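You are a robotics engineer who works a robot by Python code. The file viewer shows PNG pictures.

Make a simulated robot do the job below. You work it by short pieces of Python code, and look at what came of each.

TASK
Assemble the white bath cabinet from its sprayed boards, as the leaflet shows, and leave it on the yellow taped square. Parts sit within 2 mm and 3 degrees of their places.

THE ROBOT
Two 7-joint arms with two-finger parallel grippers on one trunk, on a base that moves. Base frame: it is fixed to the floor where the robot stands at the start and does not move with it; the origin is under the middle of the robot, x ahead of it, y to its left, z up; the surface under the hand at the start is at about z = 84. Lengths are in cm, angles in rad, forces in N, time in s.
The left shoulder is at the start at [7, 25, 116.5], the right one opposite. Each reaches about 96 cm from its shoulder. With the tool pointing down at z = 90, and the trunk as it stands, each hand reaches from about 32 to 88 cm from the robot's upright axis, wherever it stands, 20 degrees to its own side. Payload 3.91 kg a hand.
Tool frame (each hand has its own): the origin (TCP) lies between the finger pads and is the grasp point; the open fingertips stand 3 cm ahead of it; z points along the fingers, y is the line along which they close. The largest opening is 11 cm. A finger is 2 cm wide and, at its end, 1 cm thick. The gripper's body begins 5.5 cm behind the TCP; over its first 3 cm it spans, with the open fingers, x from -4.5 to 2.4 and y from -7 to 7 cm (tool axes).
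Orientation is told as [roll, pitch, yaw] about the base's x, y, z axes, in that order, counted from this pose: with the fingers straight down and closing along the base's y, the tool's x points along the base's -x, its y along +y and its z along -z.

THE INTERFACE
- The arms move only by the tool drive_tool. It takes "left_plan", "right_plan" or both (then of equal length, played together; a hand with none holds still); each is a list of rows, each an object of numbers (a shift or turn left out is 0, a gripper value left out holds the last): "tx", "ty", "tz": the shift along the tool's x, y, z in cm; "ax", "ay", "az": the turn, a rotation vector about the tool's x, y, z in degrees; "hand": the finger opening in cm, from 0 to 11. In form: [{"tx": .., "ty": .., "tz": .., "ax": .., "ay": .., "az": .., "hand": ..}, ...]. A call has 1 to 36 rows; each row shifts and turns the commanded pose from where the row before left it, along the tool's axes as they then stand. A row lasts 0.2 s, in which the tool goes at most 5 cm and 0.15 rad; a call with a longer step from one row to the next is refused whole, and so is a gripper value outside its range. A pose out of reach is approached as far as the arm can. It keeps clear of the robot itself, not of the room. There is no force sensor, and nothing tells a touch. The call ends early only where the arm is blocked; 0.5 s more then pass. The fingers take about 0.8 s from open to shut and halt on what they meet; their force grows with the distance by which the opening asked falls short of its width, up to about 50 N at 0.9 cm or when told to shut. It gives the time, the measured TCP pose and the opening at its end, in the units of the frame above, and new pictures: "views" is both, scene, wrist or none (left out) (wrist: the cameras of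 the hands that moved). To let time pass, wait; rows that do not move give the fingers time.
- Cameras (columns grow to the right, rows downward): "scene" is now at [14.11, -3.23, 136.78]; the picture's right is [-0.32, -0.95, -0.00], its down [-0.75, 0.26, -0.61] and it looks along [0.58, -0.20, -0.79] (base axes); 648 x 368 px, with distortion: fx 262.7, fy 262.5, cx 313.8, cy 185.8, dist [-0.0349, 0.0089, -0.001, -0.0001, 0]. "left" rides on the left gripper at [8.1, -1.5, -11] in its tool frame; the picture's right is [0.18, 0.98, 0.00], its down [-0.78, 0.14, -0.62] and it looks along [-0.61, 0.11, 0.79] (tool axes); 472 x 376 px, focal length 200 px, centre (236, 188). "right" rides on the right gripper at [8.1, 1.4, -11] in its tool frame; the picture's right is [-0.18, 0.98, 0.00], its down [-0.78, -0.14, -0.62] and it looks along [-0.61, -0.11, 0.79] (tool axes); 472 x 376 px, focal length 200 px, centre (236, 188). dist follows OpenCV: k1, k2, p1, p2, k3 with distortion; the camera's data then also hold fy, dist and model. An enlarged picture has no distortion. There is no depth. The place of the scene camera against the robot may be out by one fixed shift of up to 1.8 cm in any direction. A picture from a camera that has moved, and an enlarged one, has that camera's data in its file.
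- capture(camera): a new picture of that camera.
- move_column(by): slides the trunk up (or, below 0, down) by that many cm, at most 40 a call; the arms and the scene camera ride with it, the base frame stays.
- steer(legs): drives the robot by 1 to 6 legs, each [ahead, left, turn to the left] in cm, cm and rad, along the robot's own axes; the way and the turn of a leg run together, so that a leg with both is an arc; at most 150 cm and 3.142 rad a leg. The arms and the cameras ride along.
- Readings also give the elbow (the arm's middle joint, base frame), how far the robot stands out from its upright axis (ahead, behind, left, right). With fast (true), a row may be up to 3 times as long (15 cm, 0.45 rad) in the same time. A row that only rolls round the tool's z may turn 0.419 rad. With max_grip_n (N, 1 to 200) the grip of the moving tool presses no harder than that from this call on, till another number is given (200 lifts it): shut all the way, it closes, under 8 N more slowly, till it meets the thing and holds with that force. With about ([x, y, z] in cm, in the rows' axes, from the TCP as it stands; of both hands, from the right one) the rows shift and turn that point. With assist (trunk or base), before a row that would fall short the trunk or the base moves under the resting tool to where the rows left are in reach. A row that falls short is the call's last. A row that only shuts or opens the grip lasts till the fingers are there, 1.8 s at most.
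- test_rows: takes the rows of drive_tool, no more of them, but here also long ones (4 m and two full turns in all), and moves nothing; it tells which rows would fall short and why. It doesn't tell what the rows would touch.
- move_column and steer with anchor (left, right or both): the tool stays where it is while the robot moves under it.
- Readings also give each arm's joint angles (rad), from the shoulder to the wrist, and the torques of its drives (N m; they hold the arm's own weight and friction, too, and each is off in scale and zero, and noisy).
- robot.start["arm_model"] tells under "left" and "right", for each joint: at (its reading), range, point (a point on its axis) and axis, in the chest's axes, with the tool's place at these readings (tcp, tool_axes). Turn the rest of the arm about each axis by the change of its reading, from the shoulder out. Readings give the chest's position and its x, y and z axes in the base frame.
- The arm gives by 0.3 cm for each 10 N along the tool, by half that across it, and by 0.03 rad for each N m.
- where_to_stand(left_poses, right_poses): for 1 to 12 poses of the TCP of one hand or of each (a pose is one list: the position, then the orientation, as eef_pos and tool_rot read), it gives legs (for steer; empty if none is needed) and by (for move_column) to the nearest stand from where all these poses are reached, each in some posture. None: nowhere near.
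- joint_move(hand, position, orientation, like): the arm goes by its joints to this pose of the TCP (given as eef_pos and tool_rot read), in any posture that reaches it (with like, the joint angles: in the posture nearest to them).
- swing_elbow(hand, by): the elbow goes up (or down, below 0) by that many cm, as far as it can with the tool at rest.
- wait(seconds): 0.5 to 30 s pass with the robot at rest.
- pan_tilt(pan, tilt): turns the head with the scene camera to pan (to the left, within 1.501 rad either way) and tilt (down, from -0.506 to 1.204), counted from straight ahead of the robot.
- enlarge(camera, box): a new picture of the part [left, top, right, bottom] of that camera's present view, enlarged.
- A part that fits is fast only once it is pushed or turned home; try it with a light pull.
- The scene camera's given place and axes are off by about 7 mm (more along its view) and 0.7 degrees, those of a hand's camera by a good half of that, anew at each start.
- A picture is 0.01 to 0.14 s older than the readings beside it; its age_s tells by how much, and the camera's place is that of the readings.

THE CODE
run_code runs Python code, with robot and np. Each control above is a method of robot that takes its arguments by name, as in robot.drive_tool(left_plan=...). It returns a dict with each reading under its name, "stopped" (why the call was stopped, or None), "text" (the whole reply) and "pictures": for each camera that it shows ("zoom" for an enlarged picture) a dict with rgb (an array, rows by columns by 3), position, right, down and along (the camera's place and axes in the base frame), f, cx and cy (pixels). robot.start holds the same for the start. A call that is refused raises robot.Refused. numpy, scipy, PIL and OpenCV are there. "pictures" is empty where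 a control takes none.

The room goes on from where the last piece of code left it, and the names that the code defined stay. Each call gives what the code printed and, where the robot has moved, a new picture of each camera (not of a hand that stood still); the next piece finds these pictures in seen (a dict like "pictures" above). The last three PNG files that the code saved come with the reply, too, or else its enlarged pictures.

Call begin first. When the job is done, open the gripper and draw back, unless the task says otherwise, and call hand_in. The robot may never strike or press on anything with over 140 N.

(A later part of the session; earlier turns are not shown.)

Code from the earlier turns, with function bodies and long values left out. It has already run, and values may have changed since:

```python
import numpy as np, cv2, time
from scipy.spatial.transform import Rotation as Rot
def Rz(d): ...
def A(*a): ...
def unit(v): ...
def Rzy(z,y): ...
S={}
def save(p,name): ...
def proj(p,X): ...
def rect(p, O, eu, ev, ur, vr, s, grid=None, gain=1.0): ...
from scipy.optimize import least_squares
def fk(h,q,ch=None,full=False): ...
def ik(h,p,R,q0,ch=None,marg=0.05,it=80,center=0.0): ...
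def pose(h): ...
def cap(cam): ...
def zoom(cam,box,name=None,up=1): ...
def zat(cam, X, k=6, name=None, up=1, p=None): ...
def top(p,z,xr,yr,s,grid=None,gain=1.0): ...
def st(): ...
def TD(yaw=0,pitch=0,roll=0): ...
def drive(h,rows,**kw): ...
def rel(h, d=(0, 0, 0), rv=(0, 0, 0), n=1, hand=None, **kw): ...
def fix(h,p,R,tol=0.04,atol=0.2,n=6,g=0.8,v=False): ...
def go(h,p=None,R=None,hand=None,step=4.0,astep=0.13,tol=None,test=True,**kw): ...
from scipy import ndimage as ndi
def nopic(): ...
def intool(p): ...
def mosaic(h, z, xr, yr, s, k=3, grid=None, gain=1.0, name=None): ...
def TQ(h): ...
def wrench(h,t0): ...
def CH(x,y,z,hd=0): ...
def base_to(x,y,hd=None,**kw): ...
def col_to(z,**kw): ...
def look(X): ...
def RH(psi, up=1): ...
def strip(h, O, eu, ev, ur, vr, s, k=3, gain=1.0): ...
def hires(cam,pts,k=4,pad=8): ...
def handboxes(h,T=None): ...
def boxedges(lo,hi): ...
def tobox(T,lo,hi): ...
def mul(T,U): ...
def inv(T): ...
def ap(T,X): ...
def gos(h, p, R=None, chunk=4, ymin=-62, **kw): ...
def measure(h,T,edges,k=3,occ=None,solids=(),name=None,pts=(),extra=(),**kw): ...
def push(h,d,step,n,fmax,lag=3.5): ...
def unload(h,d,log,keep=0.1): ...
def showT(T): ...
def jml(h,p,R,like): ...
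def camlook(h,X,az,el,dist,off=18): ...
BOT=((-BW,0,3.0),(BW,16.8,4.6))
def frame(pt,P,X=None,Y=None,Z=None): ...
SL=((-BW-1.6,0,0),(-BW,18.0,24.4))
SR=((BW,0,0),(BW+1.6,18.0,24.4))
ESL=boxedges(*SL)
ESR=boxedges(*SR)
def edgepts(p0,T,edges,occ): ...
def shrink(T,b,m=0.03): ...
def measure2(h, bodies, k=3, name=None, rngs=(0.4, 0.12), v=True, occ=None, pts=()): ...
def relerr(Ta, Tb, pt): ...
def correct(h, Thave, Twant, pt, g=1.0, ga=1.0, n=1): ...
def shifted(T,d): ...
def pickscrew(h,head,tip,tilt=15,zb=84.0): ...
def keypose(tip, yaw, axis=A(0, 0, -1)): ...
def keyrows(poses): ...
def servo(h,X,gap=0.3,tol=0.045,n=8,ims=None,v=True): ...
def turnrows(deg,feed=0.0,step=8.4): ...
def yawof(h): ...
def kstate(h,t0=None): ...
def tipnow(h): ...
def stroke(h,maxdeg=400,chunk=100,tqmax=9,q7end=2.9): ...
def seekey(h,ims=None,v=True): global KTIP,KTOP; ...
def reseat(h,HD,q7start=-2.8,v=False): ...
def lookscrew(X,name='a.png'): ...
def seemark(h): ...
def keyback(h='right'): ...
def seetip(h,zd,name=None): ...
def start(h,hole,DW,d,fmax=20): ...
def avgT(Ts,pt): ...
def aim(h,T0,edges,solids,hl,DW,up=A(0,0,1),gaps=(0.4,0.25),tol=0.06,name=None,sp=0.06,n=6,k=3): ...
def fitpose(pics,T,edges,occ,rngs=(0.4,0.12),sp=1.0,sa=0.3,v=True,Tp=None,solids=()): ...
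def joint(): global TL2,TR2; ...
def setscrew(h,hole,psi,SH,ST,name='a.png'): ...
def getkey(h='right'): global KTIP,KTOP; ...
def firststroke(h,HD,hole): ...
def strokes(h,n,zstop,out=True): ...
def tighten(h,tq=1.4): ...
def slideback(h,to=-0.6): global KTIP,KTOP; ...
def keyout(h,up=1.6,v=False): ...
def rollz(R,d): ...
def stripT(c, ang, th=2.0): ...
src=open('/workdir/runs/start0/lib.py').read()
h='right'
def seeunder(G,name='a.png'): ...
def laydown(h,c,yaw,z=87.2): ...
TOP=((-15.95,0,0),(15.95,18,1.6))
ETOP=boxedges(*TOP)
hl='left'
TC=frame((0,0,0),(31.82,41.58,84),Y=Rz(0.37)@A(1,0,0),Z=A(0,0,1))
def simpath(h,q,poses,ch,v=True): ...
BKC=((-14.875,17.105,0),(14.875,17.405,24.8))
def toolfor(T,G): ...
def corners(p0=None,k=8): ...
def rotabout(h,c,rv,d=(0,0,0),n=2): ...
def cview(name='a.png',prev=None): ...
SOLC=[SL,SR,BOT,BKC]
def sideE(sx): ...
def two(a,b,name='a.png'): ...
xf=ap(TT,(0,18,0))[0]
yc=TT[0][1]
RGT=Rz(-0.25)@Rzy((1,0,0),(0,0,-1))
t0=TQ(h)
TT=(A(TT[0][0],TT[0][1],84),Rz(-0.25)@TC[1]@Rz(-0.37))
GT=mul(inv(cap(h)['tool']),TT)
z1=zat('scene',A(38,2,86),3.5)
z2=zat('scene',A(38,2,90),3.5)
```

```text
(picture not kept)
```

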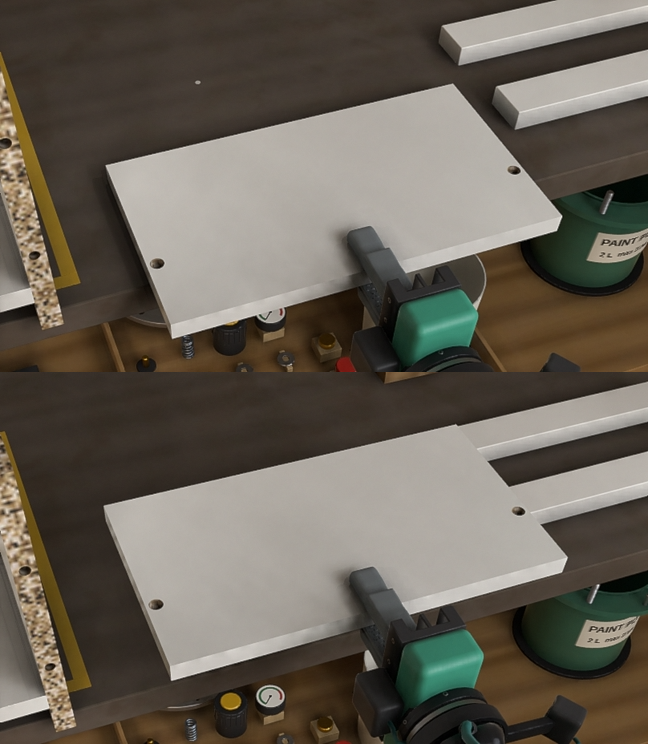

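```python
nopic()
go(h,A(28.5,2.33,85.3),RGT,step=1.2); rel(h,(0,0,84.8-pose(h)[0][2]),n=3); print(pose(h)[0]); TT=mul(cap(h)['tool'],GT); showT(TT)
drive(h,[dict(hand=1.4)]+[dict(hand=3.5),dict(),dict()])
go(h,A(29.95,2.33,84.8),RGT,step=0.8); print(fix(h,A(30.0,2.33,84.8),RGT,tol=0.06,atol=0.25)); t0=TQ(h)
drive(h,[dict(hand=2.2),dict()]); drive(h,[dict(hand=0),dict(),dict()],max_grip_n=200); print(S['right_opening'],wrench(h,t0).round(1))
TT=(A(TT[0][0],TT[0][1],84),Rz(-0.25)@TC[1]@Rz(-0.37)); GT=mul(inv(cap(h)['tool']),TT); showT(GT)
z1=zat('scene',A(38,2,86),3.5)
rel(h,(0,0,1.5),n=5); print(S['right_opening'],wrench(h,t0).round(1))
col_to(128); z2=zat('scene',A(38,2,92),3.5); save(np.vstack([z1['rgb'],z2['rgb']]),'a.png'); st()
```

```text
[28.4731385   2.11791977 84.76      ]
o [28.09  2.14 83.82] X [-0.002 -1.     0.002] Y [ 1.    -0.002  0.006] Z [-0.006  0.002  1.   ]
(array([ 0.03970139, -0.08448438, -0.02      ]), array([-0.05808136, -0.18330986,  0.00930901]))
1.58 [-1.7 -1.3 -2.5]
o [ 0.17  0.81 -1.92] X [ 1.    -0.004  0.004] Y [-0.004  0.001  1.   ] Z [-0.004 -1.     0.001]
1.58 [-5.  -0.2  9.4]
left [ 34.86  75.08 123.52] rpy [-0.1 -0.2 -0. ] open 11.01 q [ 1.52  1.05 -1.1   1.54  1.53 -1.99  0.48] elb [  3.  89. 128.]
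right [30.15  2.34 93.44] rpy [-89.7   0.2  89.9] open 1.58 q [ 0.23  0.92 -0.98  2.   -1.04 -0.97  0.27] elb [-11. -26. 103.]
base [-24.8  30.    0.1] chestz 127.92 t 2200.9
at 2201 s; pictures: scene, right, left, n.png, a.png
```

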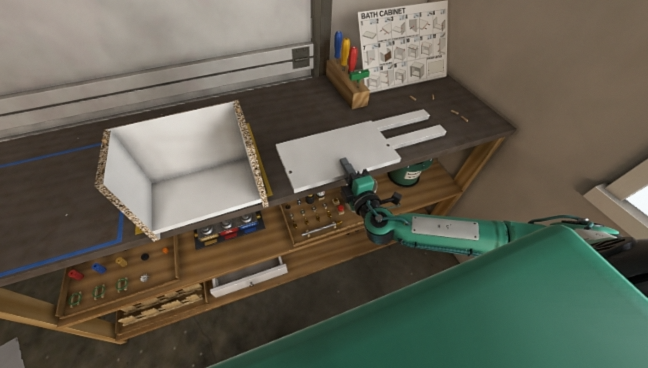

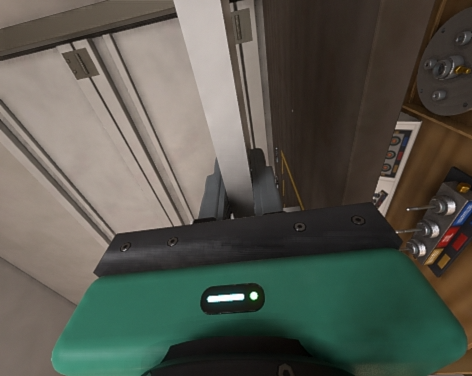

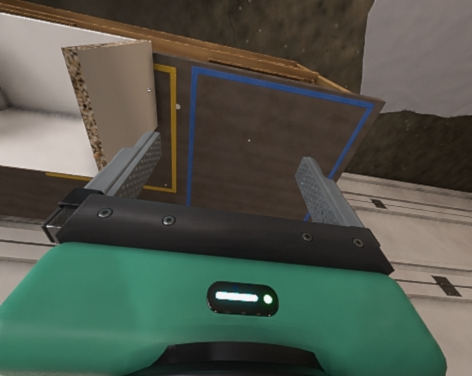

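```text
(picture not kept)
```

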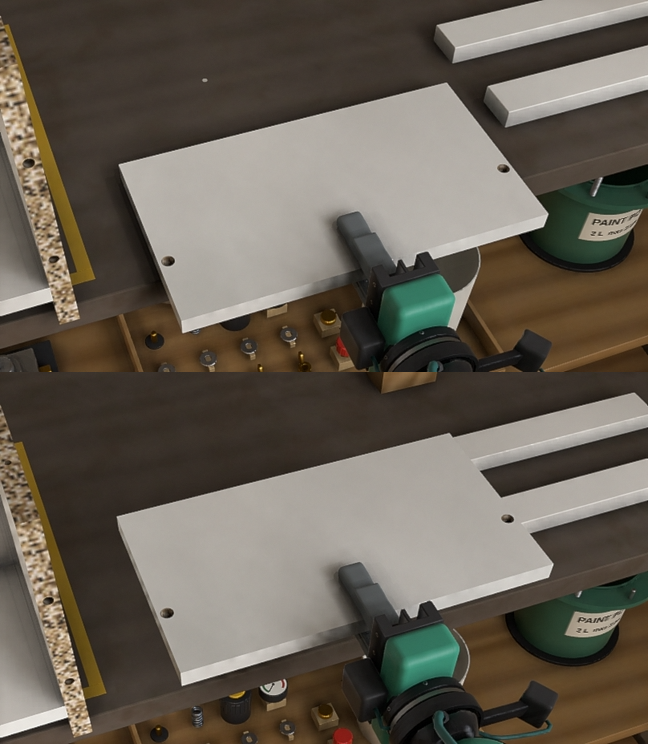

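```python
nopic()
col_to(146); gos(h,A(28,6,122),RGT,step=2)
gos(hl,A(34,66,136),TD(-45,-30))
base_to(-17,50,0); look(A(42,41.5,108)); st()
Pw=toolfor(shifted(TC,(0,0,24.4+15)),GT); gos(h,*Pw,step=2)
gos(hl,A(42,72,120),RH(-80,-1)); st()
Tt=mul(cap(h)['tool'],GT)
(Tm,),p=measure2(hl,[(Tt,ETOP,[TOP],0.3,0.6)],name='a.png',k=4,pts=[ap(Tt,(x,y,0)) for x in np.linspace(-15,15,6) for y in np.linspace(1,17,5)]); showT(Tt); showT(Tm)
im=rect(p,Tm[0],Tm[1][:,0],Tm[1][:,1],(-17,17),(-1,19),28,None,1.5); save(im,'b.png')
```

```text
left [ 41.43  86.5  136.15] rpy [ -0.1 -29.9 -44.4] open 11.01 q [ 1.3   1.22 -1.05  1.88  1.64 -1.33 -0.15] elb [  4. 113. 143.]
right [ 36.    26.29 122.14] rpy [-90.2   0.   90.2] open 1.58 q [ 0.31  0.95 -0.95  2.28 -0.79 -1.11 -0.02] elb [ -1.  -6. 123.]
base [-17.4  50.2   0.2] chestz 146.0 t 2212.3
left [ 41.83  71.81 120.03] rpy [165.5 -89.6 114.5] open 11.01 q [ 0.5   0.84 -0.67  1.57  2.55 -0.98 -1.62] elb [  4. 104. 123.]
right [ 33.66  41.72 124.26] rpy [-90.   -0.2  90.4] open 1.58 q [ 0.4   0.5  -1.11  2.26 -0.87 -1.34 -0.35] elb [  5.   7. 114.]
base [-17.4  50.2   0.2] chestz 146.1 t 2219.0
fit shift [-0.04  0.1   0.09] turn [ 0.13 -0.08  0.2 ] -Y-Z:82/0.010 +Y-Z:127/0.004 -X-Z:60/0.003 -X+Z:54/0.005 +X-Z:69/0.006 -X-Y:5/0.007 -X+Y:6/0.001
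o [ 31.65  41.55 123.39] X [ 0.006 -1.    -0.006] Y [ 1.     0.006 -0.   ] Z [ 0.    -0.006  1.   ]
o [ 31.62  41.62 123.46] X [ 0.01  -1.    -0.008] Y [1.    0.01  0.001] Z [-0.001 -0.008  1.   ]
at 2219 s; pictures: scene, right, left, n.png, a.png, b.png
```

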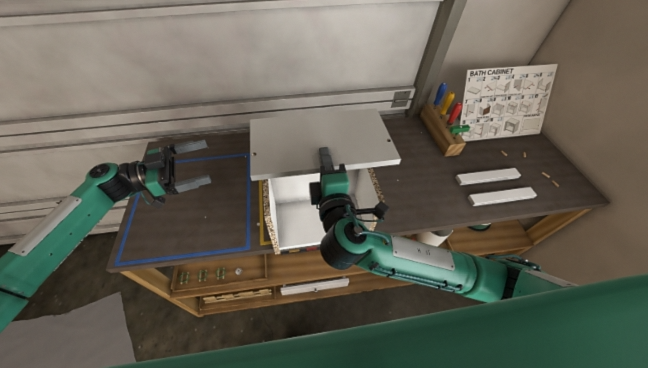

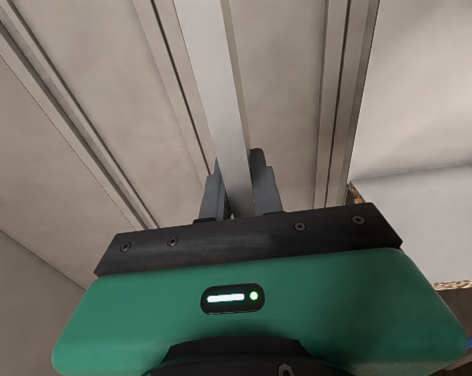

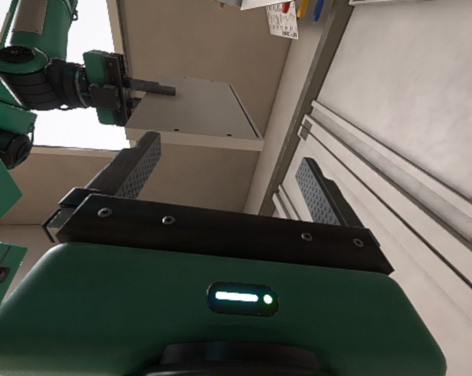

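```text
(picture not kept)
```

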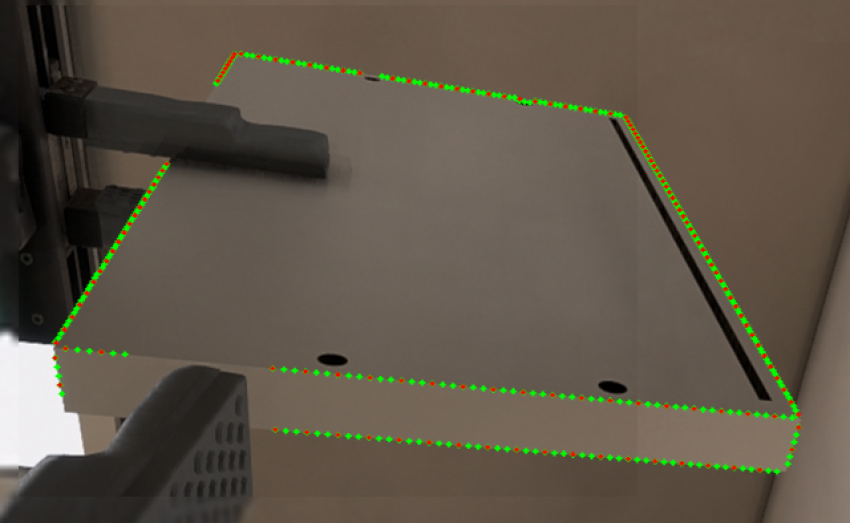

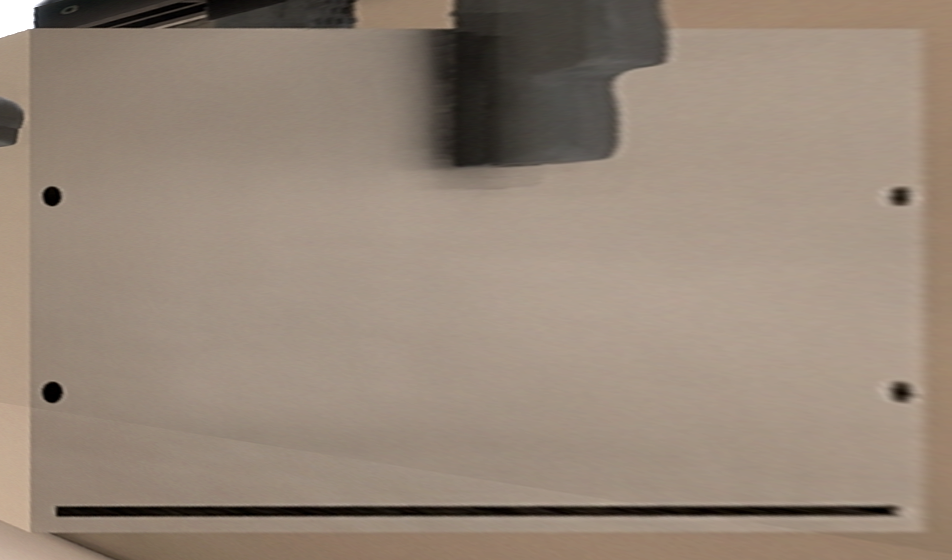

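```python
nopic()
code='''
def view2(h,Ta,Ea,Sa,Tb,Eb,Sb,k=3,name=None,rngs=(0.3,0.1),sp=0.15):
    oc=handboxes('left')+handboxes('right'); p0=cap(h); al=[shrink(Ta,s) for s in Sa]+[shrink(Tb,s) for s in Sb]
    p=hires(h,edgepts(p0,Ta,Ea,oc+al)+edgepts(p0,Tb,Eb,oc+al),k)
    Ta2,oa=fitpose([p],Ta,Ea,oc+[shrink(Tb,s,-0.12) for s in Sb],rngs=rngs,sp=sp,sa=0.25,solids=Sa,v=False)
    Tb2,ob=fitpose([p],Tb,Eb,oc+[shrink(Ta,s,-0.12) for s in Sa],rngs=rngs,sp=sp,sa=0.4,solids=Sb,v=False)
    im=p['rgb'].copy(); al=[]
    for T,o_ in((Ta2,oa),(Tb2,ob)):
        for o in o_:
            for u in o[3]: cv2.circle(im,(int(u[0]*8),int(u[1]*8)),14,(0,255,0),-1,cv2.LINE_AA,3); al.append(u)
            for u in proj(p,ap(T,o[2][::3])): cv2.circle(im,(int(u[0]*8),int(u[1]*8)),10,(255,0,0),-1,cv2.LINE_AA,3)
    al=np.array(al); b=np.r_[np.maximum(al.min(0)-40,0),al.max(0)+40].astype(int); im=im[b[1]:b[3],b[0]:b[2]]; s=min(1.5,800/max(im.shape[:2]))
    if name: save(cv2.resize(im,None,fx=s,fy=s,interpolation=cv2.INTER_AREA),name)
    return (oa,ob,Ta2,Tb2)
def pert(T,x,c):
    R=Rot.from_rotvec(np.radians(x[3:])).as_matrix()@T[1]; return (ap(T,c)+x[:3]-R@A(c),R)
def relfit(views,Ta,Tb,ca,cb,v=True,spb=0.3):
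    # shared pose of b against a, from several pictures; returns (Ta,Tb)
    U0=mul(inv(Ta),Tb)
    def parts(x):
        U=pert(U0,x[:6],cb); out=[]
        for i,(oa,ob,_,_2) in enumerate(views):
            T=pert(pert(Ta,x[6:12],ca),x[12+6*i:18+6*i],ca)
            for Tx,o_,tag in((T,oa,'a'),(mul(T,U),ob,'b')):
                for p,nm,X,uv,n,sc in o_: out.append((i,tag+nm,((proj(p,ap(Tx,X))-uv)@n)*sc))
        return out
    w=np.r_[[spb]*3,[0.6]*3,[0.2]*3,[0.15]*3,np.tile([.06,.06,.06,.15,.15,.15],len(views))]
    s=least_squares(lambda x:np.concatenate([r/0.015*min(1,np.sqrt(8/len(r))) for _,_2,r in parts(x)]+[x/w]),np.zeros(len(w)),loss='soft_l1',f_scale=0.7)
    sd=np.sqrt(np.diag(np.linalg.inv(s.jac.T@s.jac)))[:6]
    if v: print('sd',sd.round(3),'bad:',' '.join('%d%s:%.3f'%(i,nm,np.median(abs(r))) for i,nm,r in parts(s.x) if np.median(abs(r))>0.015))
    T=pert(Ta,s.x[6:12],ca); return T,mul(T,pert(U0,s.x[:6],cb))
'''
exec(code); open('/workdir/runs/start0/lib.py','a').write(code)
TC=frame((0,13,24.4),(44.96,41.44,108.4),Y=Rz(0.53)@A(1,0,0),Z=A(0,0,1))
GT=mul(inv(cap(h)['tool']),Tm)
gos(hl,A(42,76,122),TD(-80,-60))
Pw=toolfor(shifted(TC,(0,0,24.4+1.5)),GT); gos(h,Pw[0]+A(0,0,2),Pw[1],step=2); go(h,*Pw,step=1,tol=0.08)
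ECv=[e for e in ESL if e[4] in('-X+Z','-X-Y','+X-Y','-X+Y','-Y+Z')]+[e for e in ESR if e[4] in('+X+Z','-X-Y','+X-Y','+X+Y','-Y+Z')]
Tt=mul(cap(h)['tool'],GT); views=[]
for i,(X,az,el,dist) in enumerate([((41,57,108),-85,20,28),((36,52,108),-40,28,30)]):
    P,R=camlook(hl,A(X),az,el,dist); print(P); gos(hl,P,R)
    views.append(view2(hl,TC,ECv,SOLC,Tt,ETOP,[TOP],name='ab'[i]+'.png'))
    for x in(-15.15,15.15): print(relerr(views[-1][2],views[-1][3],(x,13,0)))
T1,T2=relfit(views,TC,Tt,(0,13,24.4),(0,13,0))
for x in(-15.15,15.15): print(relerr(T1,T2,(x,13,0)))
```

```text
[ 41.03908516  69.71420908 116.80983107]
(array([ 1.0000e-02, -2.0000e-03,  2.5836e+01]), array([-0.19, -0.12, -0.17]))
(array([ 1.0000e-02, -9.2000e-02,  2.5902e+01]), array([-0.19, -0.12, -0.17]))
[ 26.71821983  61.28570936 119.42530594]
(array([-0.116, -0.134, 25.999]), array([0.06, 0.19, 0.07]))
(array([-0.116, -0.096, 25.899]), array([0.06, 0.19, 0.07]))
sd [0.011 0.01  0.019 0.035 0.056 0.034] bad: 1a-X-Y:0.022 1a+X-Y:0.030 1b+Y+Z:0.088 1b-X+Y:0.074
(array([ 3.2000e-02, -3.0000e-03,  2.5835e+01]), array([-0.2 ,  0.14, -0.11]))
(array([ 0.032, -0.06 , 25.762]), array([-0.2 ,  0.14, -0.11]))
at 2232 s; pictures: scene, right, left, n.png, a.png, b.png
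```

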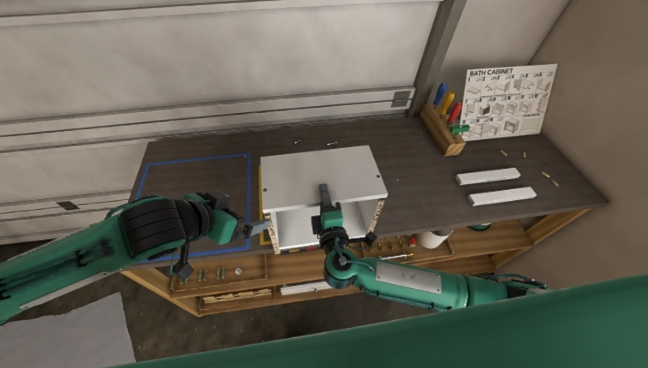

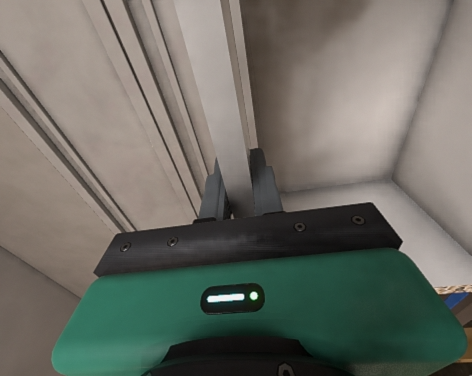

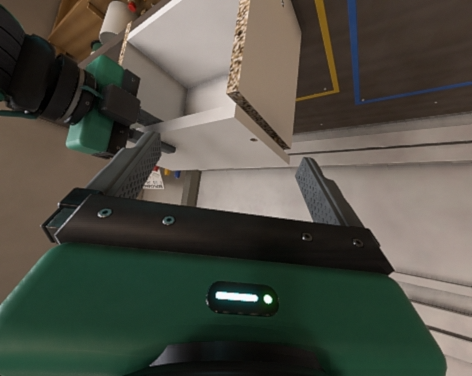

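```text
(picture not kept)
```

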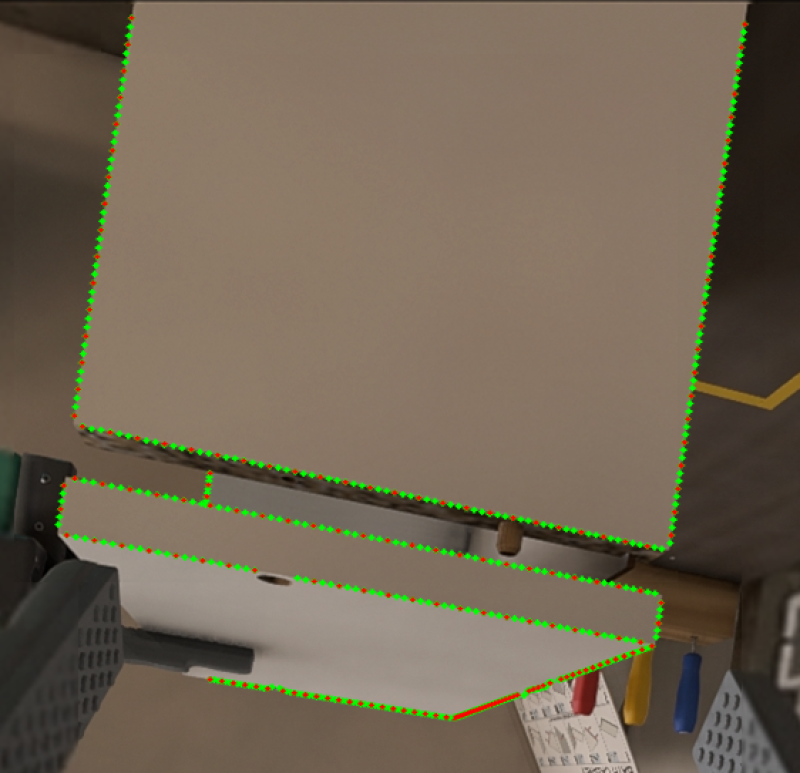

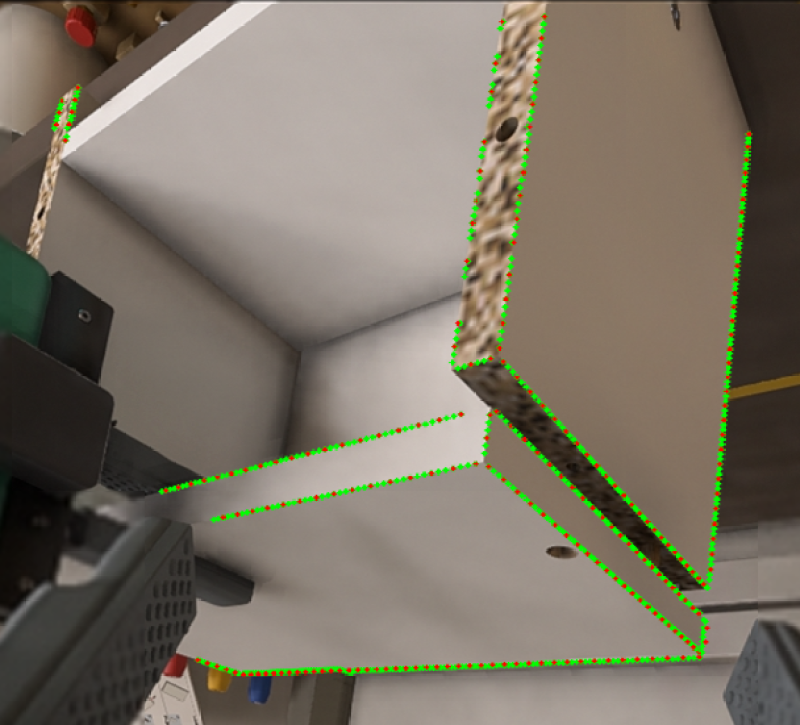

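```python
nopic()
P,R=camlook(hl,A(41,57,108),-85,18,28); gos(hl,P,R)
GT=mul(inv(cap(h)['tool']),T2)
correct(h,T2,shifted(T1,(0,0,24.4+1.1)),(0,13,0),n=2)
def chk(name=None):
    Tt=mul(cap(h)['tool'],GT); v=view2(hl,T1,ECv,SOLC,Tt,ETOP,[TOP],name=name,sp=0.1); print([relerr(v[2],v[3],(x,13,0))[0]-A(0,0,24.4) for x in(-15.15,15.15)],relerr(v[2],v[3],(0,0,0))[1]); return v
v=chk()
log=push(h,(0,0,-1),0.15,8,8,lag=0.5); v=chk('a.png'); z=zat(hl,ap(T1,(-15.15,13,24.8)),6,'b.png')
```

```text
[array([-0.058,  0.011,  1.062]), array([-0.058, -0.095,  1.114])] [-0.24 -0.1  -0.2 ]
push 0.13/-1 0.34/-1 0.56/-1 0.55/-0 0.75/5 0.70/7 0.81/11
[array([-0.047, -0.006,  0.535]), array([-0.047, -0.058,  0.564])] [ 1.04 -0.06 -0.1 ]
at 2240 s; pictures: scene, right, left, n.png, a.png, b.png
```

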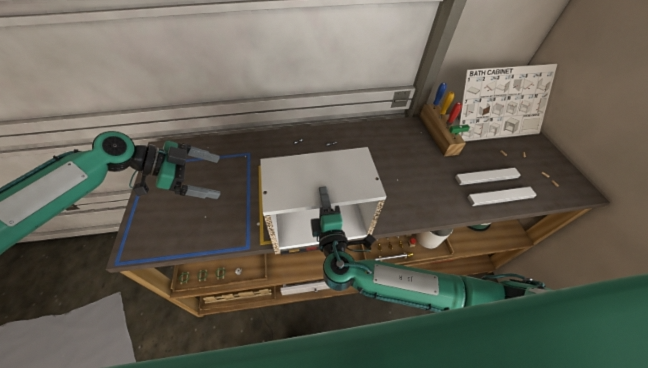

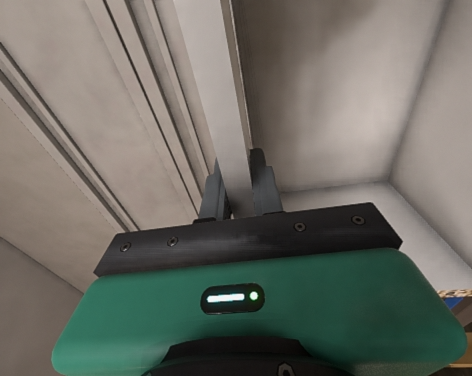

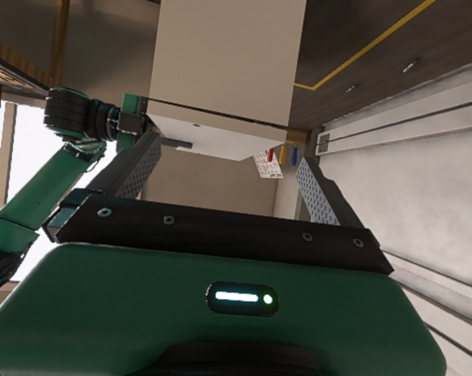

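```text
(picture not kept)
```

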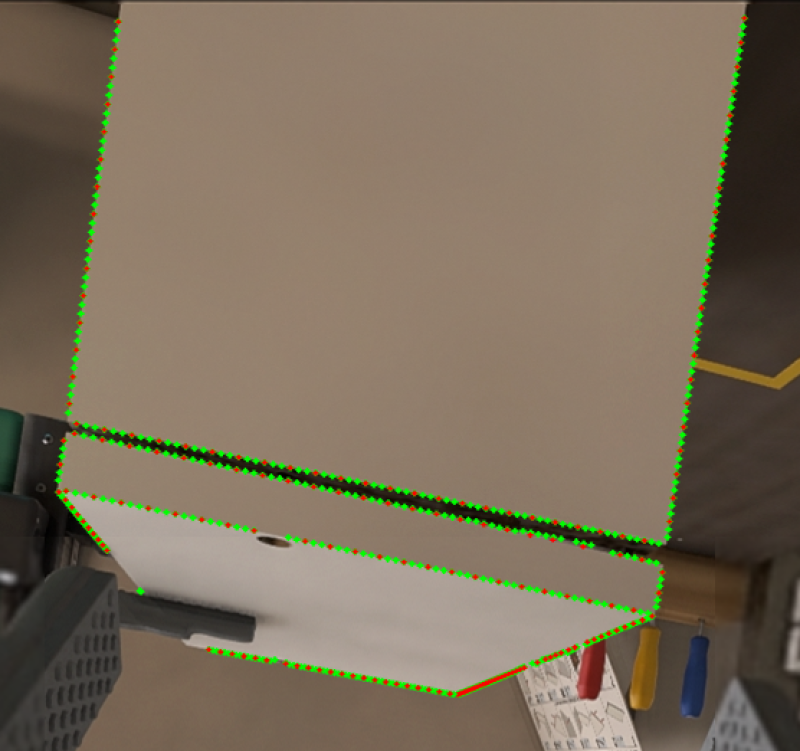

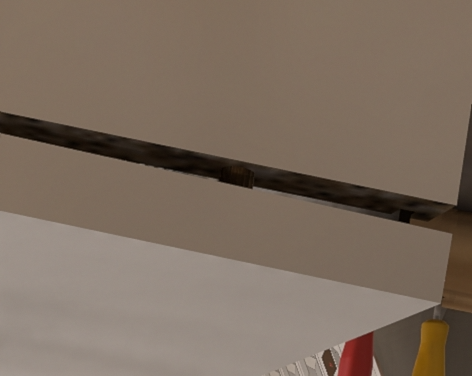

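```python
nopic()
rel(h,(0,0,0.3)); v=chk()
gos(hl,A(44,66,126),TD(-70,-20),hand=0); Pp=ap(T1,(0,13.5,26.55+3))
gos(hl,Pp+A(0,0,6),TD(-70)); go(hl,Pp+A(0,0,0.5),TD(-70),step=2,tol=0.12); st()
zl0=pose(hl)[0][2]; tl=TQ(hl); tr=TQ(h); zr0=pose(h)[0][2]; sunk=0; zc=None
for i in range(16):
    rel(hl,(0,0,-0.25)); F=wrench(hl,tl); zl=pose(hl)[0][2]
    want=max(0,min(0.55,(Pp[2]-zl)))
    if want-sunk>0.1: rel(h,(0,0,-(want-sunk))); sunk=want
    print('L z %.2f F %.0f | R dz %.2f'%(zl-Pp[2],F[2],pose(h)[0][2]-zr0),wrench(h,tr).round(0))
    if F[2]<-62: break
print(i); z=zat('scene',ap(T1,(0,4,25)),3,'a.png',up=1.4)
```

```text
[array([-0.052, -0.011,  0.531]), array([-0.052, -0.054,  0.559])] [ 0.34 -0.05 -0.08]
gos: off [ 0.27 -0.46 -0.3 ] [0.  0.3 0.1]
left [ 45.45  41.56 114.12] rpy [  0.   -0.1 -70.1] open 0.0 q [ 1.35  0.03 -1.58  1.19  1.37 -1.48 -0.06] elb [ 29.  75. 137.]
right [ 34.06  41.4  109.78] rpy [-90.4   0.1  90.4] open 1.58 q [ 0.29  0.52 -1.2   1.95 -1.13 -1.21  0.01] elb [  1.   7. 112.]
base [-17.4  50.2   0.2] chestz 145.86 t 2247.0
L z 0.23 F 1 | R dz -0.01 [0. 0. 0.]
L z 0.11 F -1 | R dz -0.01 [-0.  0.  0.]
L z 0.10 F -7 | R dz 0.00 [1. 1. 0.]
L z -0.20 F -13 | R dz -0.19 [ 0.  3. -2.]
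L z -0.32 F -12 | R dz -0.19 [ 1.  4. -5.]
L z -0.21 F -16 | R dz -0.24 [-0.  4. -4.]
L z -0.26 F -20 | R dz -0.48 [-1.  5. -2.]
L z -0.41 F -25 | R dz -0.51 [-2.  5. -0.]
L z -0.43 F -29 | R dz -0.46 [-4.  4.  1.]
L z -0.57 F -32 | R dz -0.64 [-2.  5. -3.]
L z -0.60 F -35 | R dz -0.65 [-3.  5. -2.]
L z -0.60 F -40 | R dz -0.65 [-3.  5. -1.]
L z -0.60 F -44 | R dz -0.65 [-4.  5. -1.]
L z -0.60 F -48 | R dz -0.65 [-6.  5.  2.]
L z -0.60 F -54 | R dz -0.65 [-6.  5.  1.]
L z -0.60 F -60 | R dz -0.65 [-6.  5.  2.]
15
at 2257 s; pictures: scene, right, left, n.png, a.png
```

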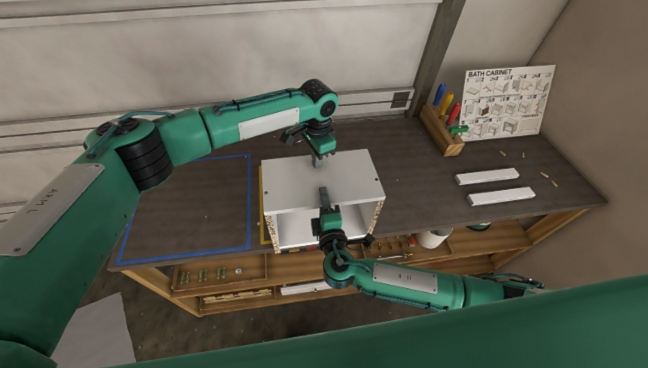

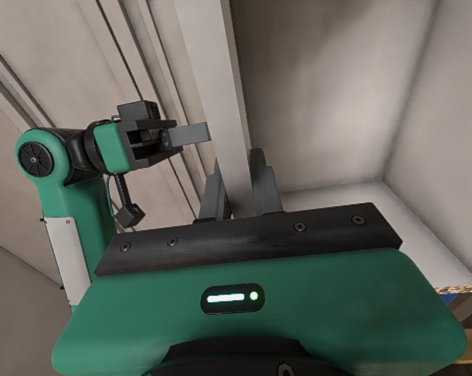

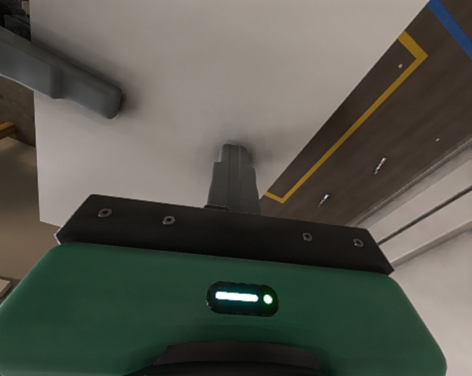

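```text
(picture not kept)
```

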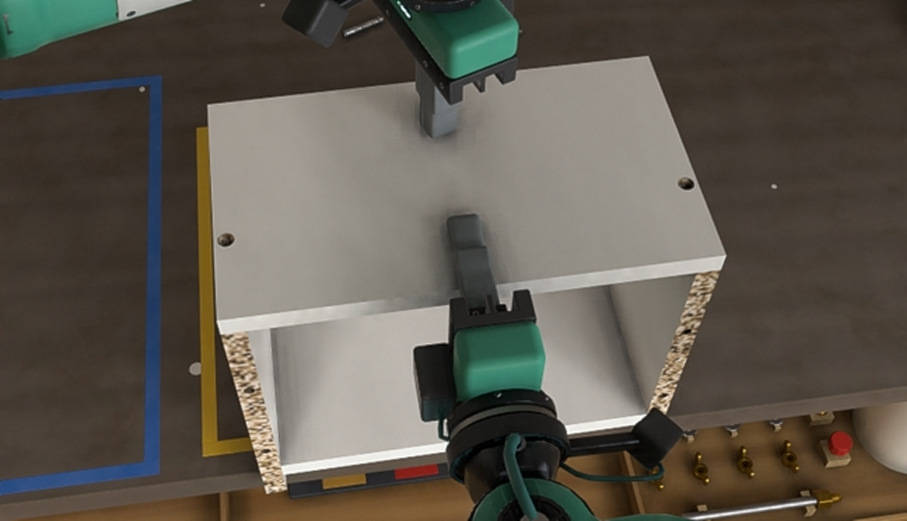

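```python
nopic()
drive(h,[dict(hand=1.4),dict(hand=4),dict(),dict()]); rel(h,(-9,0,0),n=4)
rel(hl,(0,0,2.6),n=4); rel(hl,(0,0,2))
for x in(12.5,-12.5):
    Pp=ap(T1,(x,13,29)); gos(hl,Pp+A(0,0,2),TD(-70)); go(hl,Pp+A(0,0,0.4),TD(-70),step=1)
    log=push(hl,(0,0,-1),0.3,12,50); print(pose(hl)[0]-Pp); unload(hl,(0,0,-1),log,0); rel(hl,(0,0,3),n=2)
rel(hl,(0,0,6),n=2); P,R=camlook(hl,A(41,57,108),-85,12,26); gos(hl,A(42,70,122),TD(-80,-30),hand=11); gos(hl,P,R)
TOPC=((-15.95,0,24.4),(15.95,18,26.0)); ETOPC=boxedges(*TOPC); SOLC=[SL,SR,BOT,BKC,TOPC]
im=strip(hl,ap(T1,(-15.95,0,0)),T1[1][:,1],-T1[1][:,2],(-1,19),(-27,-22),45,k=4,gain=1.3); save(im,'a.png'); st()
```

```text
push 0.22/1 0.22/6 0.22/13 0.23/18 0.23/26 0.23/31 0.23/36 0.23/43 0.23/50 0.23/54
[-0.03095631  0.15338685 -0.08565175]
push 0.33/1 0.38/5 0.38/12 0.38/15 0.27/22 0.27/28 0.27/30 0.27/38 0.27/44 0.27/49 0.28/55
[-0.07166941 -0.09273236  0.00052901]
left [ 41.32  68.76 114.4 ] rpy [ -0.2 -59.9 -84.6] open 10.94 q [ 0.84  0.91 -1.11  1.64  2.11 -0.88 -1.26] elb [  9. 106. 129.]
right [ 25.33  41.5  109.02] rpy [-89.9   0.1  90.2] open 3.98 q [ 0.15  0.56 -1.27  2.05 -1.27 -1.31  0.01] elb [ -4.   6. 111.]
base [-17.4  50.2   0.2] chestz 145.92 t 2289.9
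at 2290 s; pictures: scene, right, left, n.png, a.png
```

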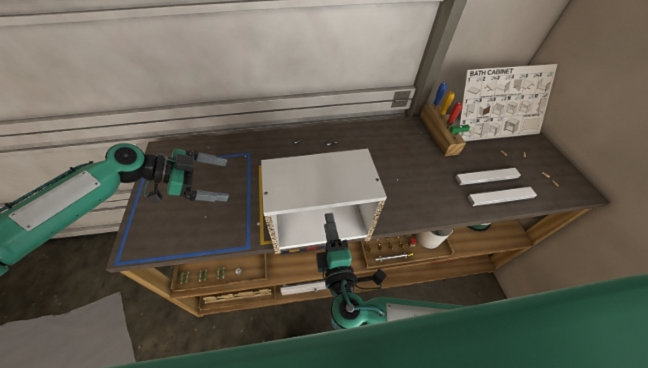

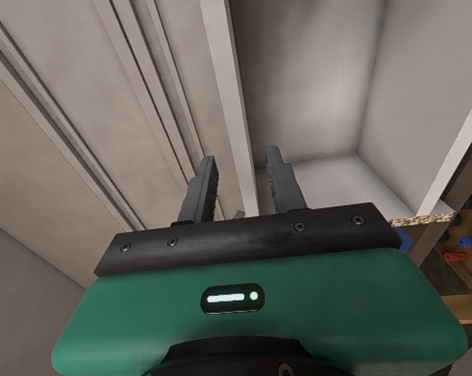

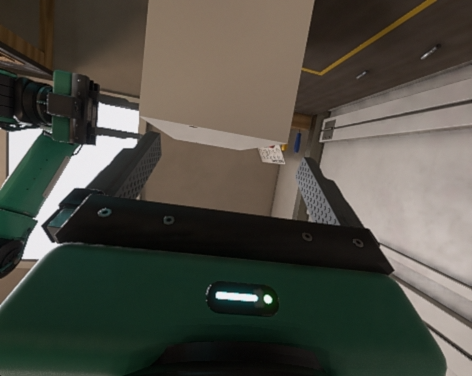

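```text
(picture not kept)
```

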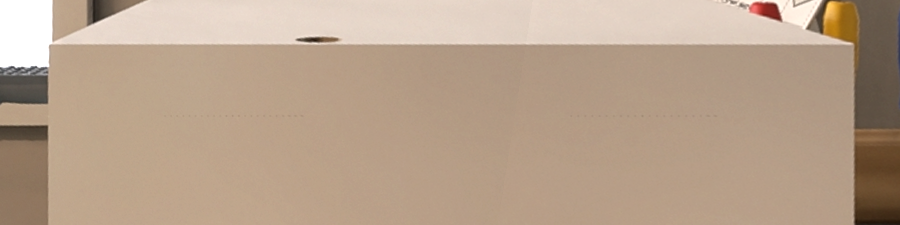

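```python
nopic()
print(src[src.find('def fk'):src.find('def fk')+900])
gos(hl,A(42,76,122),TD(-70,-30)); gos(hl,A(42,84,135),TD(0),hand=4)
gos(h,A(22,32,122),RGT)
jml(h,A(36,18,130),TD(45),[1.43,0.87,-1.42,1.52,1.47,-1.61,0.0]); st()
```

```text
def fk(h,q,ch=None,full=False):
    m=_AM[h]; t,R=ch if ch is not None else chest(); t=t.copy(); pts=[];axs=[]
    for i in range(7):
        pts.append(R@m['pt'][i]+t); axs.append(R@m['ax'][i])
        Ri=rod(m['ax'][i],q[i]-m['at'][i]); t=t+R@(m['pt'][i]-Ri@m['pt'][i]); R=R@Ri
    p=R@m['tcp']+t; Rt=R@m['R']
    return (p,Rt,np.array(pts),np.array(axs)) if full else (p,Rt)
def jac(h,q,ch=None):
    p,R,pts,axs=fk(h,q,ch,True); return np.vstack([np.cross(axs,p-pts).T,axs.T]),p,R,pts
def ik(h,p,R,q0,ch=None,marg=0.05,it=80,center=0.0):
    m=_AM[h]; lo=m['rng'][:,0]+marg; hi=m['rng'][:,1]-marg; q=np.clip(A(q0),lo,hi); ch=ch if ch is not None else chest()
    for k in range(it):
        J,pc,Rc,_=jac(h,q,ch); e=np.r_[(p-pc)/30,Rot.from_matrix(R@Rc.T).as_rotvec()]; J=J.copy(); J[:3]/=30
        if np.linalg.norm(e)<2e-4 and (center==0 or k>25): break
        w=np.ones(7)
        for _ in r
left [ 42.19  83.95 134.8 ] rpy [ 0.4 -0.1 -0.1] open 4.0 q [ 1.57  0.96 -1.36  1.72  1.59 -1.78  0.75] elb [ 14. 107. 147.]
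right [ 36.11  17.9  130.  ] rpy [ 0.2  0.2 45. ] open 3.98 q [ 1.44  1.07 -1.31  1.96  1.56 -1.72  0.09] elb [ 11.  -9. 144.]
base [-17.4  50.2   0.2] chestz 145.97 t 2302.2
at 2302 s; pictures: scene, right, left, n.png
```

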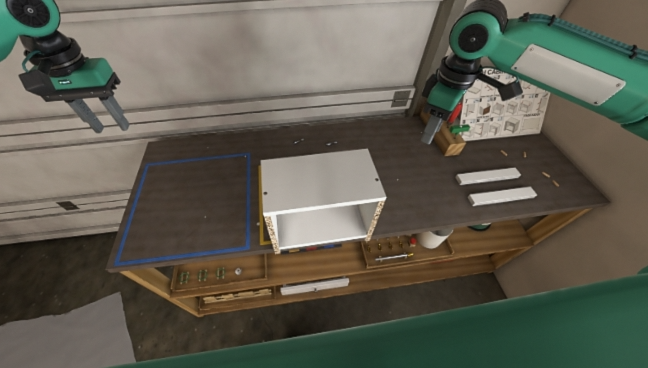

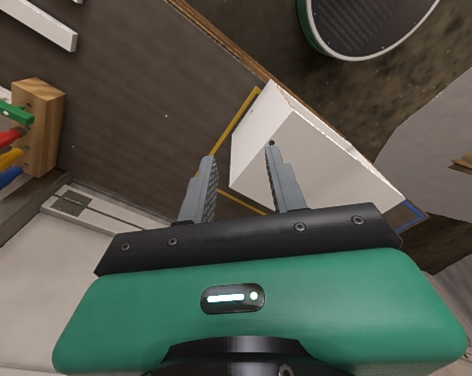

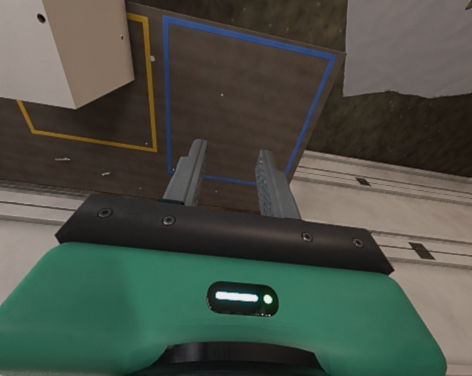

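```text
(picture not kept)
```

```python
nopic()
def boxdist(P,box):
    c,R,hs=box; d=np.maximum(np.abs((np.atleast_2d(P)-c)@R)-hs,0); return np.linalg.norm(d,axis=1)
def armclear(h,q,box,ch=None):
    p,R,pts,_=fk(h,q,ch,True); seg=lambda a,b:a+(b-a)*np.linspace(0,1,20)[:,None]
    return boxdist(seg(pts[1],pts[3]),box).min().round(1),boxdist(seg(pts[3],pts[5]),box).min().round(1),pts[3].round(0)
CAB=((-15.95,0,0),(15.95,18,26))
for b in[(1,50,140,35),(1,45,140,35),(1,50,136,25),(1,55,140,45)]:
    for P,R in((A(82.9,45.6,87.2),TD(110,15)),(A(79.7,31.2,87.2),TD(100,15))):
        q,e=ik('right',P,R,[1.43,0.87,-1.42,1.52,1.47,-1.61,0.0],CH(*b),center=0.2); print(b,q.round(2),round(e,2),armclear('right',q,tobox(TC,*CAB),CH(*b)))
```

```text
(1, 50, 140, 35) [ 0.99  0.7  -1.45  0.85  1.15 -1.21 -1.04] 0.0 (np.float64(14.5), np.float64(14.4), array([ 57.,  29., 123.]))
(1, 50, 140, 35) [ 0.88  1.   -1.44  1.1   1.2  -1.15 -0.91] 0.0 (np.float64(18.2), np.float64(15.2), array([ 54.,  17., 126.]))
(1, 45, 140, 35) [ 1.02  0.59 -1.46  0.75  1.15 -1.23 -1.04] 0.0 (np.float64(14.0), np.float64(13.9), array([ 57.,  28., 122.]))
(1, 45, 140, 35) [ 0.92  0.92 -1.45  1.08  1.18 -1.19 -0.86] 0.0 (np.float64(18.6), np.float64(15.6), array([ 55.,  15., 125.]))
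(1, 50, 136, 25) [ 1.1   0.46 -1.48  0.72  1.13 -1.28 -1.13] 0.0 (np.float64(10.7), np.float64(10.6), array([ 54.,  30., 120.]))
(1, 50, 136, 25) [ 1.04  0.8  -1.48  1.04  1.16 -1.27 -0.97] 0.0 (np.float64(14.9), np.float64(12.2), array([ 52.,  16., 122.]))
(1, 55, 140, 45) [ 0.85  1.06 -1.43  1.08  1.23 -1.11 -0.98] 0.0 (np.float64(18.4), np.float64(17.9), array([ 59.,  30., 126.]))
(1, 55, 140, 45) [ 0.7   1.3  -1.45  1.2   1.35 -0.96 -0.92] 0.0 (np.float64(21.8), np.float64(18.2), array([ 56.,  21., 131.]))
at 2302 s; pictures: n.png
```

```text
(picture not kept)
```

```python
nopic()
base_to(1,52,40); col_to(140); look(A(75,40,90)); st()
gos(h,A(78,42,108),TD(100),hand=6); 
im=mosaic(h,84.4,(76,90),(24,50),36,grid=2,name='a.png'); st()
```

```text
left [ 25.21 115.85 128.62] rpy [ 0.3 -0.2 39.5] open 4.0 q [ 1.58  0.96 -1.37  1.72  1.6  -1.77  0.75] elb [-11. 116. 140.]
right [ 62.35  61.12 124.01] rpy [ 0.2  0.1 84.7] open 3.98 q [ 1.44  1.07 -1.32  1.96  1.56 -1.72  0.1 ] elb [ 60.  24. 138.]
base [ 0.9 51.6 39.9] chestz 139.92 t 2308.7
left [ 25.22 115.83 128.64] rpy [ 0.3 -0.2 39.5] open 4.0 q [ 1.58  0.96 -1.37  1.71  1.6  -1.78  0.75] elb [-11. 116. 140.]
right [ 78.11  41.96 107.98] rpy [ -0.1   0.1 100. ] open 6.0 q [ 1.22  1.36 -1.46  1.59  1.49 -1.33 -0.81] elb [ 55.  14. 136.]
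base [ 0.9 51.6 39.9] chestz 139.43 t 2311.9
at 2312 s; pictures: scene, right, left, n.png, a.png
```

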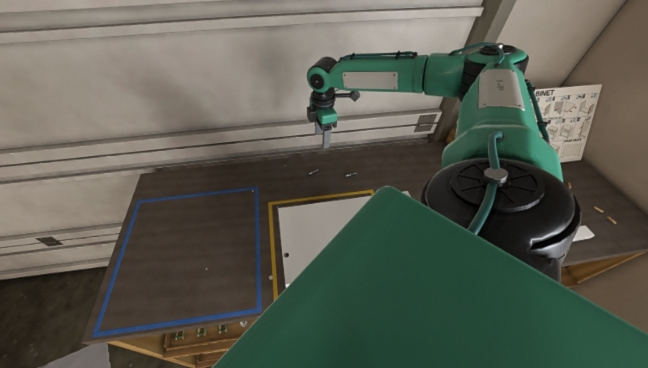

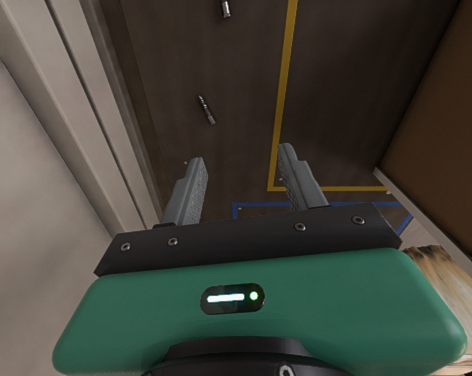

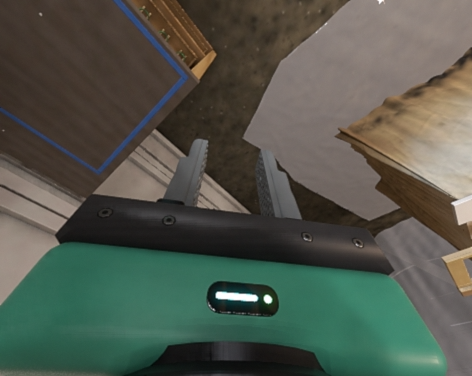

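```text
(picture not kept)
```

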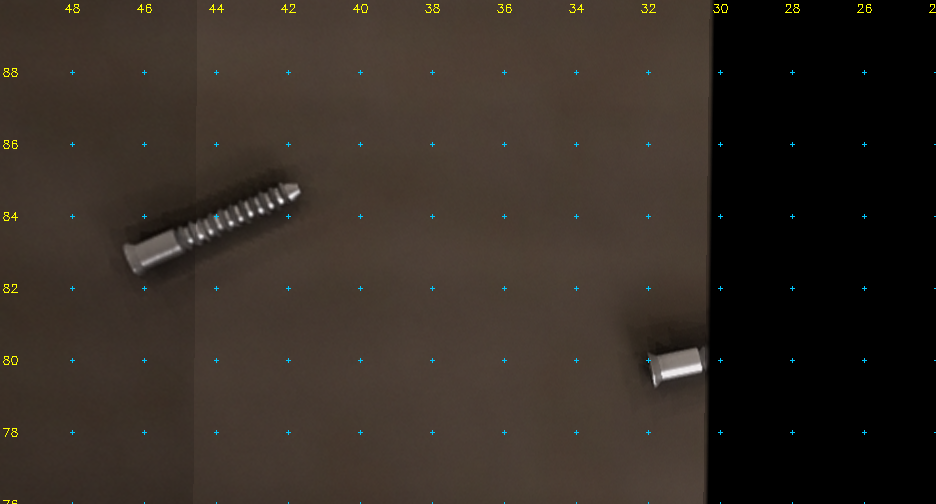

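```python
nopic()
code='''
def seescrew(h,head,tip,name='a.png'):
    c=(A(head)+A(tip))/2; z=zat(h,A(c[0],c[1],84.4),2.2); s=50; xr,yr=(c[0]-3.5,c[0]+3.5),(c[1]-3.5,c[1]+3.5); im=top(z,84.42,xr,yr,s)
    f=cv2.GaussianBlur(im.astype(np.float32),(0,0),1.0); b=f[...,2]; bg=np.median(b[b>0]); m=ndi.binary_closing(b>bg*1.35+4,iterations=6); L,n=ndi.label(m)
    r,cc=np.mgrid[:m.shape[0],:m.shape[1]]; P=np.dstack([xr[1]-r/s,yr[1]-cc/s]); d=unit(A(head)-A(tip)); m&=(np.abs((P-c)@A(-d[1],d[0]))<0.95)&(np.abs((P-c)@d)<3.1)
    Pm=P[ndi.binary_opening(m,iterations=2)]; t=(Pm-c)@d; l=(Pm-c)@A(-d[1],d[0]); ts=np.arange(t.min()+0.2,t.max()-0.1,0.1); mid=[(l[abs(t-a)<0.15].max()+l[abs(t-a)<0.15].min())/2 if (abs(t-a)<0.15).any() else np.nan for a in ts]
    ok=np.isfinite(mid); k=np.polyfit(ts[ok],A(mid)[ok],1); tm=(t.max()+t.min())/2; e=[c+d*a+A(-d[1],d[0])*np.polyval(k,a) for a in(tm+2.5,tm-2.5)]
    im=np.clip(im*1.5,0,255).astype(np.uint8)
    for p in e: cv2.drawMarker(im,(int((yr[1]-p[1])*s),int((xr[1]-p[0])*s)),(0,255,255),cv2.MARKER_CROSS,12,1)
    save(im,name); print('screw',e[0].round(2),e[1].round(2),'len %.2f'%np.ptp(t)); return e
'''
exec(code); open('/workdir/runs/start0/lib.py','a').write(code)
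gos(h,A(82.3,47.5,94),TD(112,15),hand=4); e=seescrew(h,(82.78,46.36),(84.72,41.67)); st()
```

```text
screw [82.6  46.26] [84.64 41.69] len 5.09
left [ 25.2  115.84 128.63] rpy [ 0.3 -0.2 39.5] open 4.0 q [ 1.58  0.96 -1.37  1.72  1.6  -1.78  0.75] elb [-12. 115. 140.]
right [82.05 47.6  93.94] rpy [  0.2  15.1 112.2] open 4.0 q [ 1.12  1.   -1.59  1.23  1.23 -1.27 -0.91] elb [ 60.  26. 129.]
base [ 0.9 51.6 39.9] chestz 139.42 t 2313.9
at 2314 s; pictures: scene, right, n.png, a.png
```

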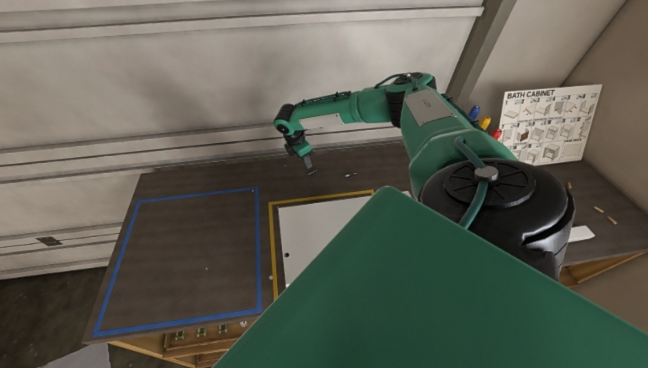

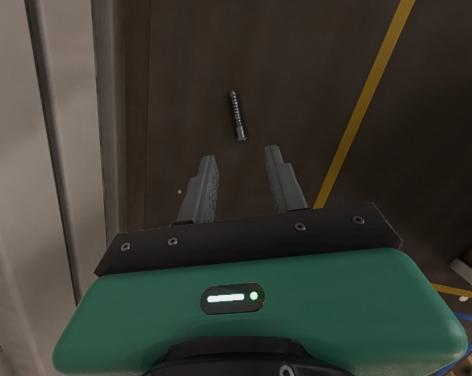

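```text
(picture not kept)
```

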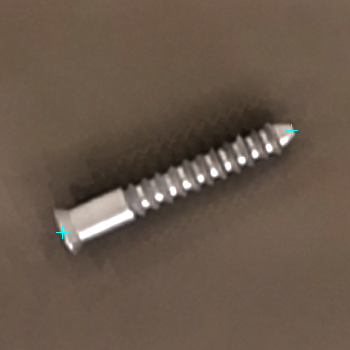

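```python
nopic()
SH,ST=pickscrew(h,e[0],e[1]); print(SH,ST)
def showscrew(name='a.png'):
    z=intool(zoom(h,[185,75,290,175])); im=np.clip(z['rgb']*1.4,0,255).astype(np.uint8)
    for X in(SH,ST): u=proj(z,X); cv2.drawMarker(im,(int(u[0]),int(u[1])),(0,255,255),cv2.MARKER_CROSS,12,1)
    save(im,name)
showscrew()
```

```text
grip 0.52 off [-0.06 -0.07  0.01]
[-1.55956644  0.07        2.37113553] [3.22923081 0.07       3.82394845]
at 2322 s; pictures: scene, right, n.png, a.png
```

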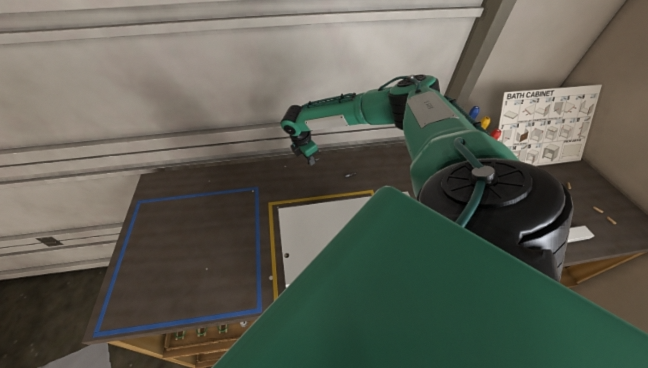

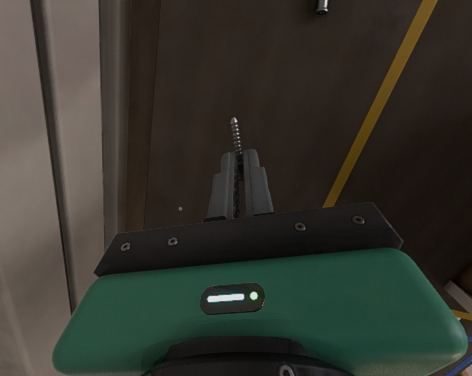

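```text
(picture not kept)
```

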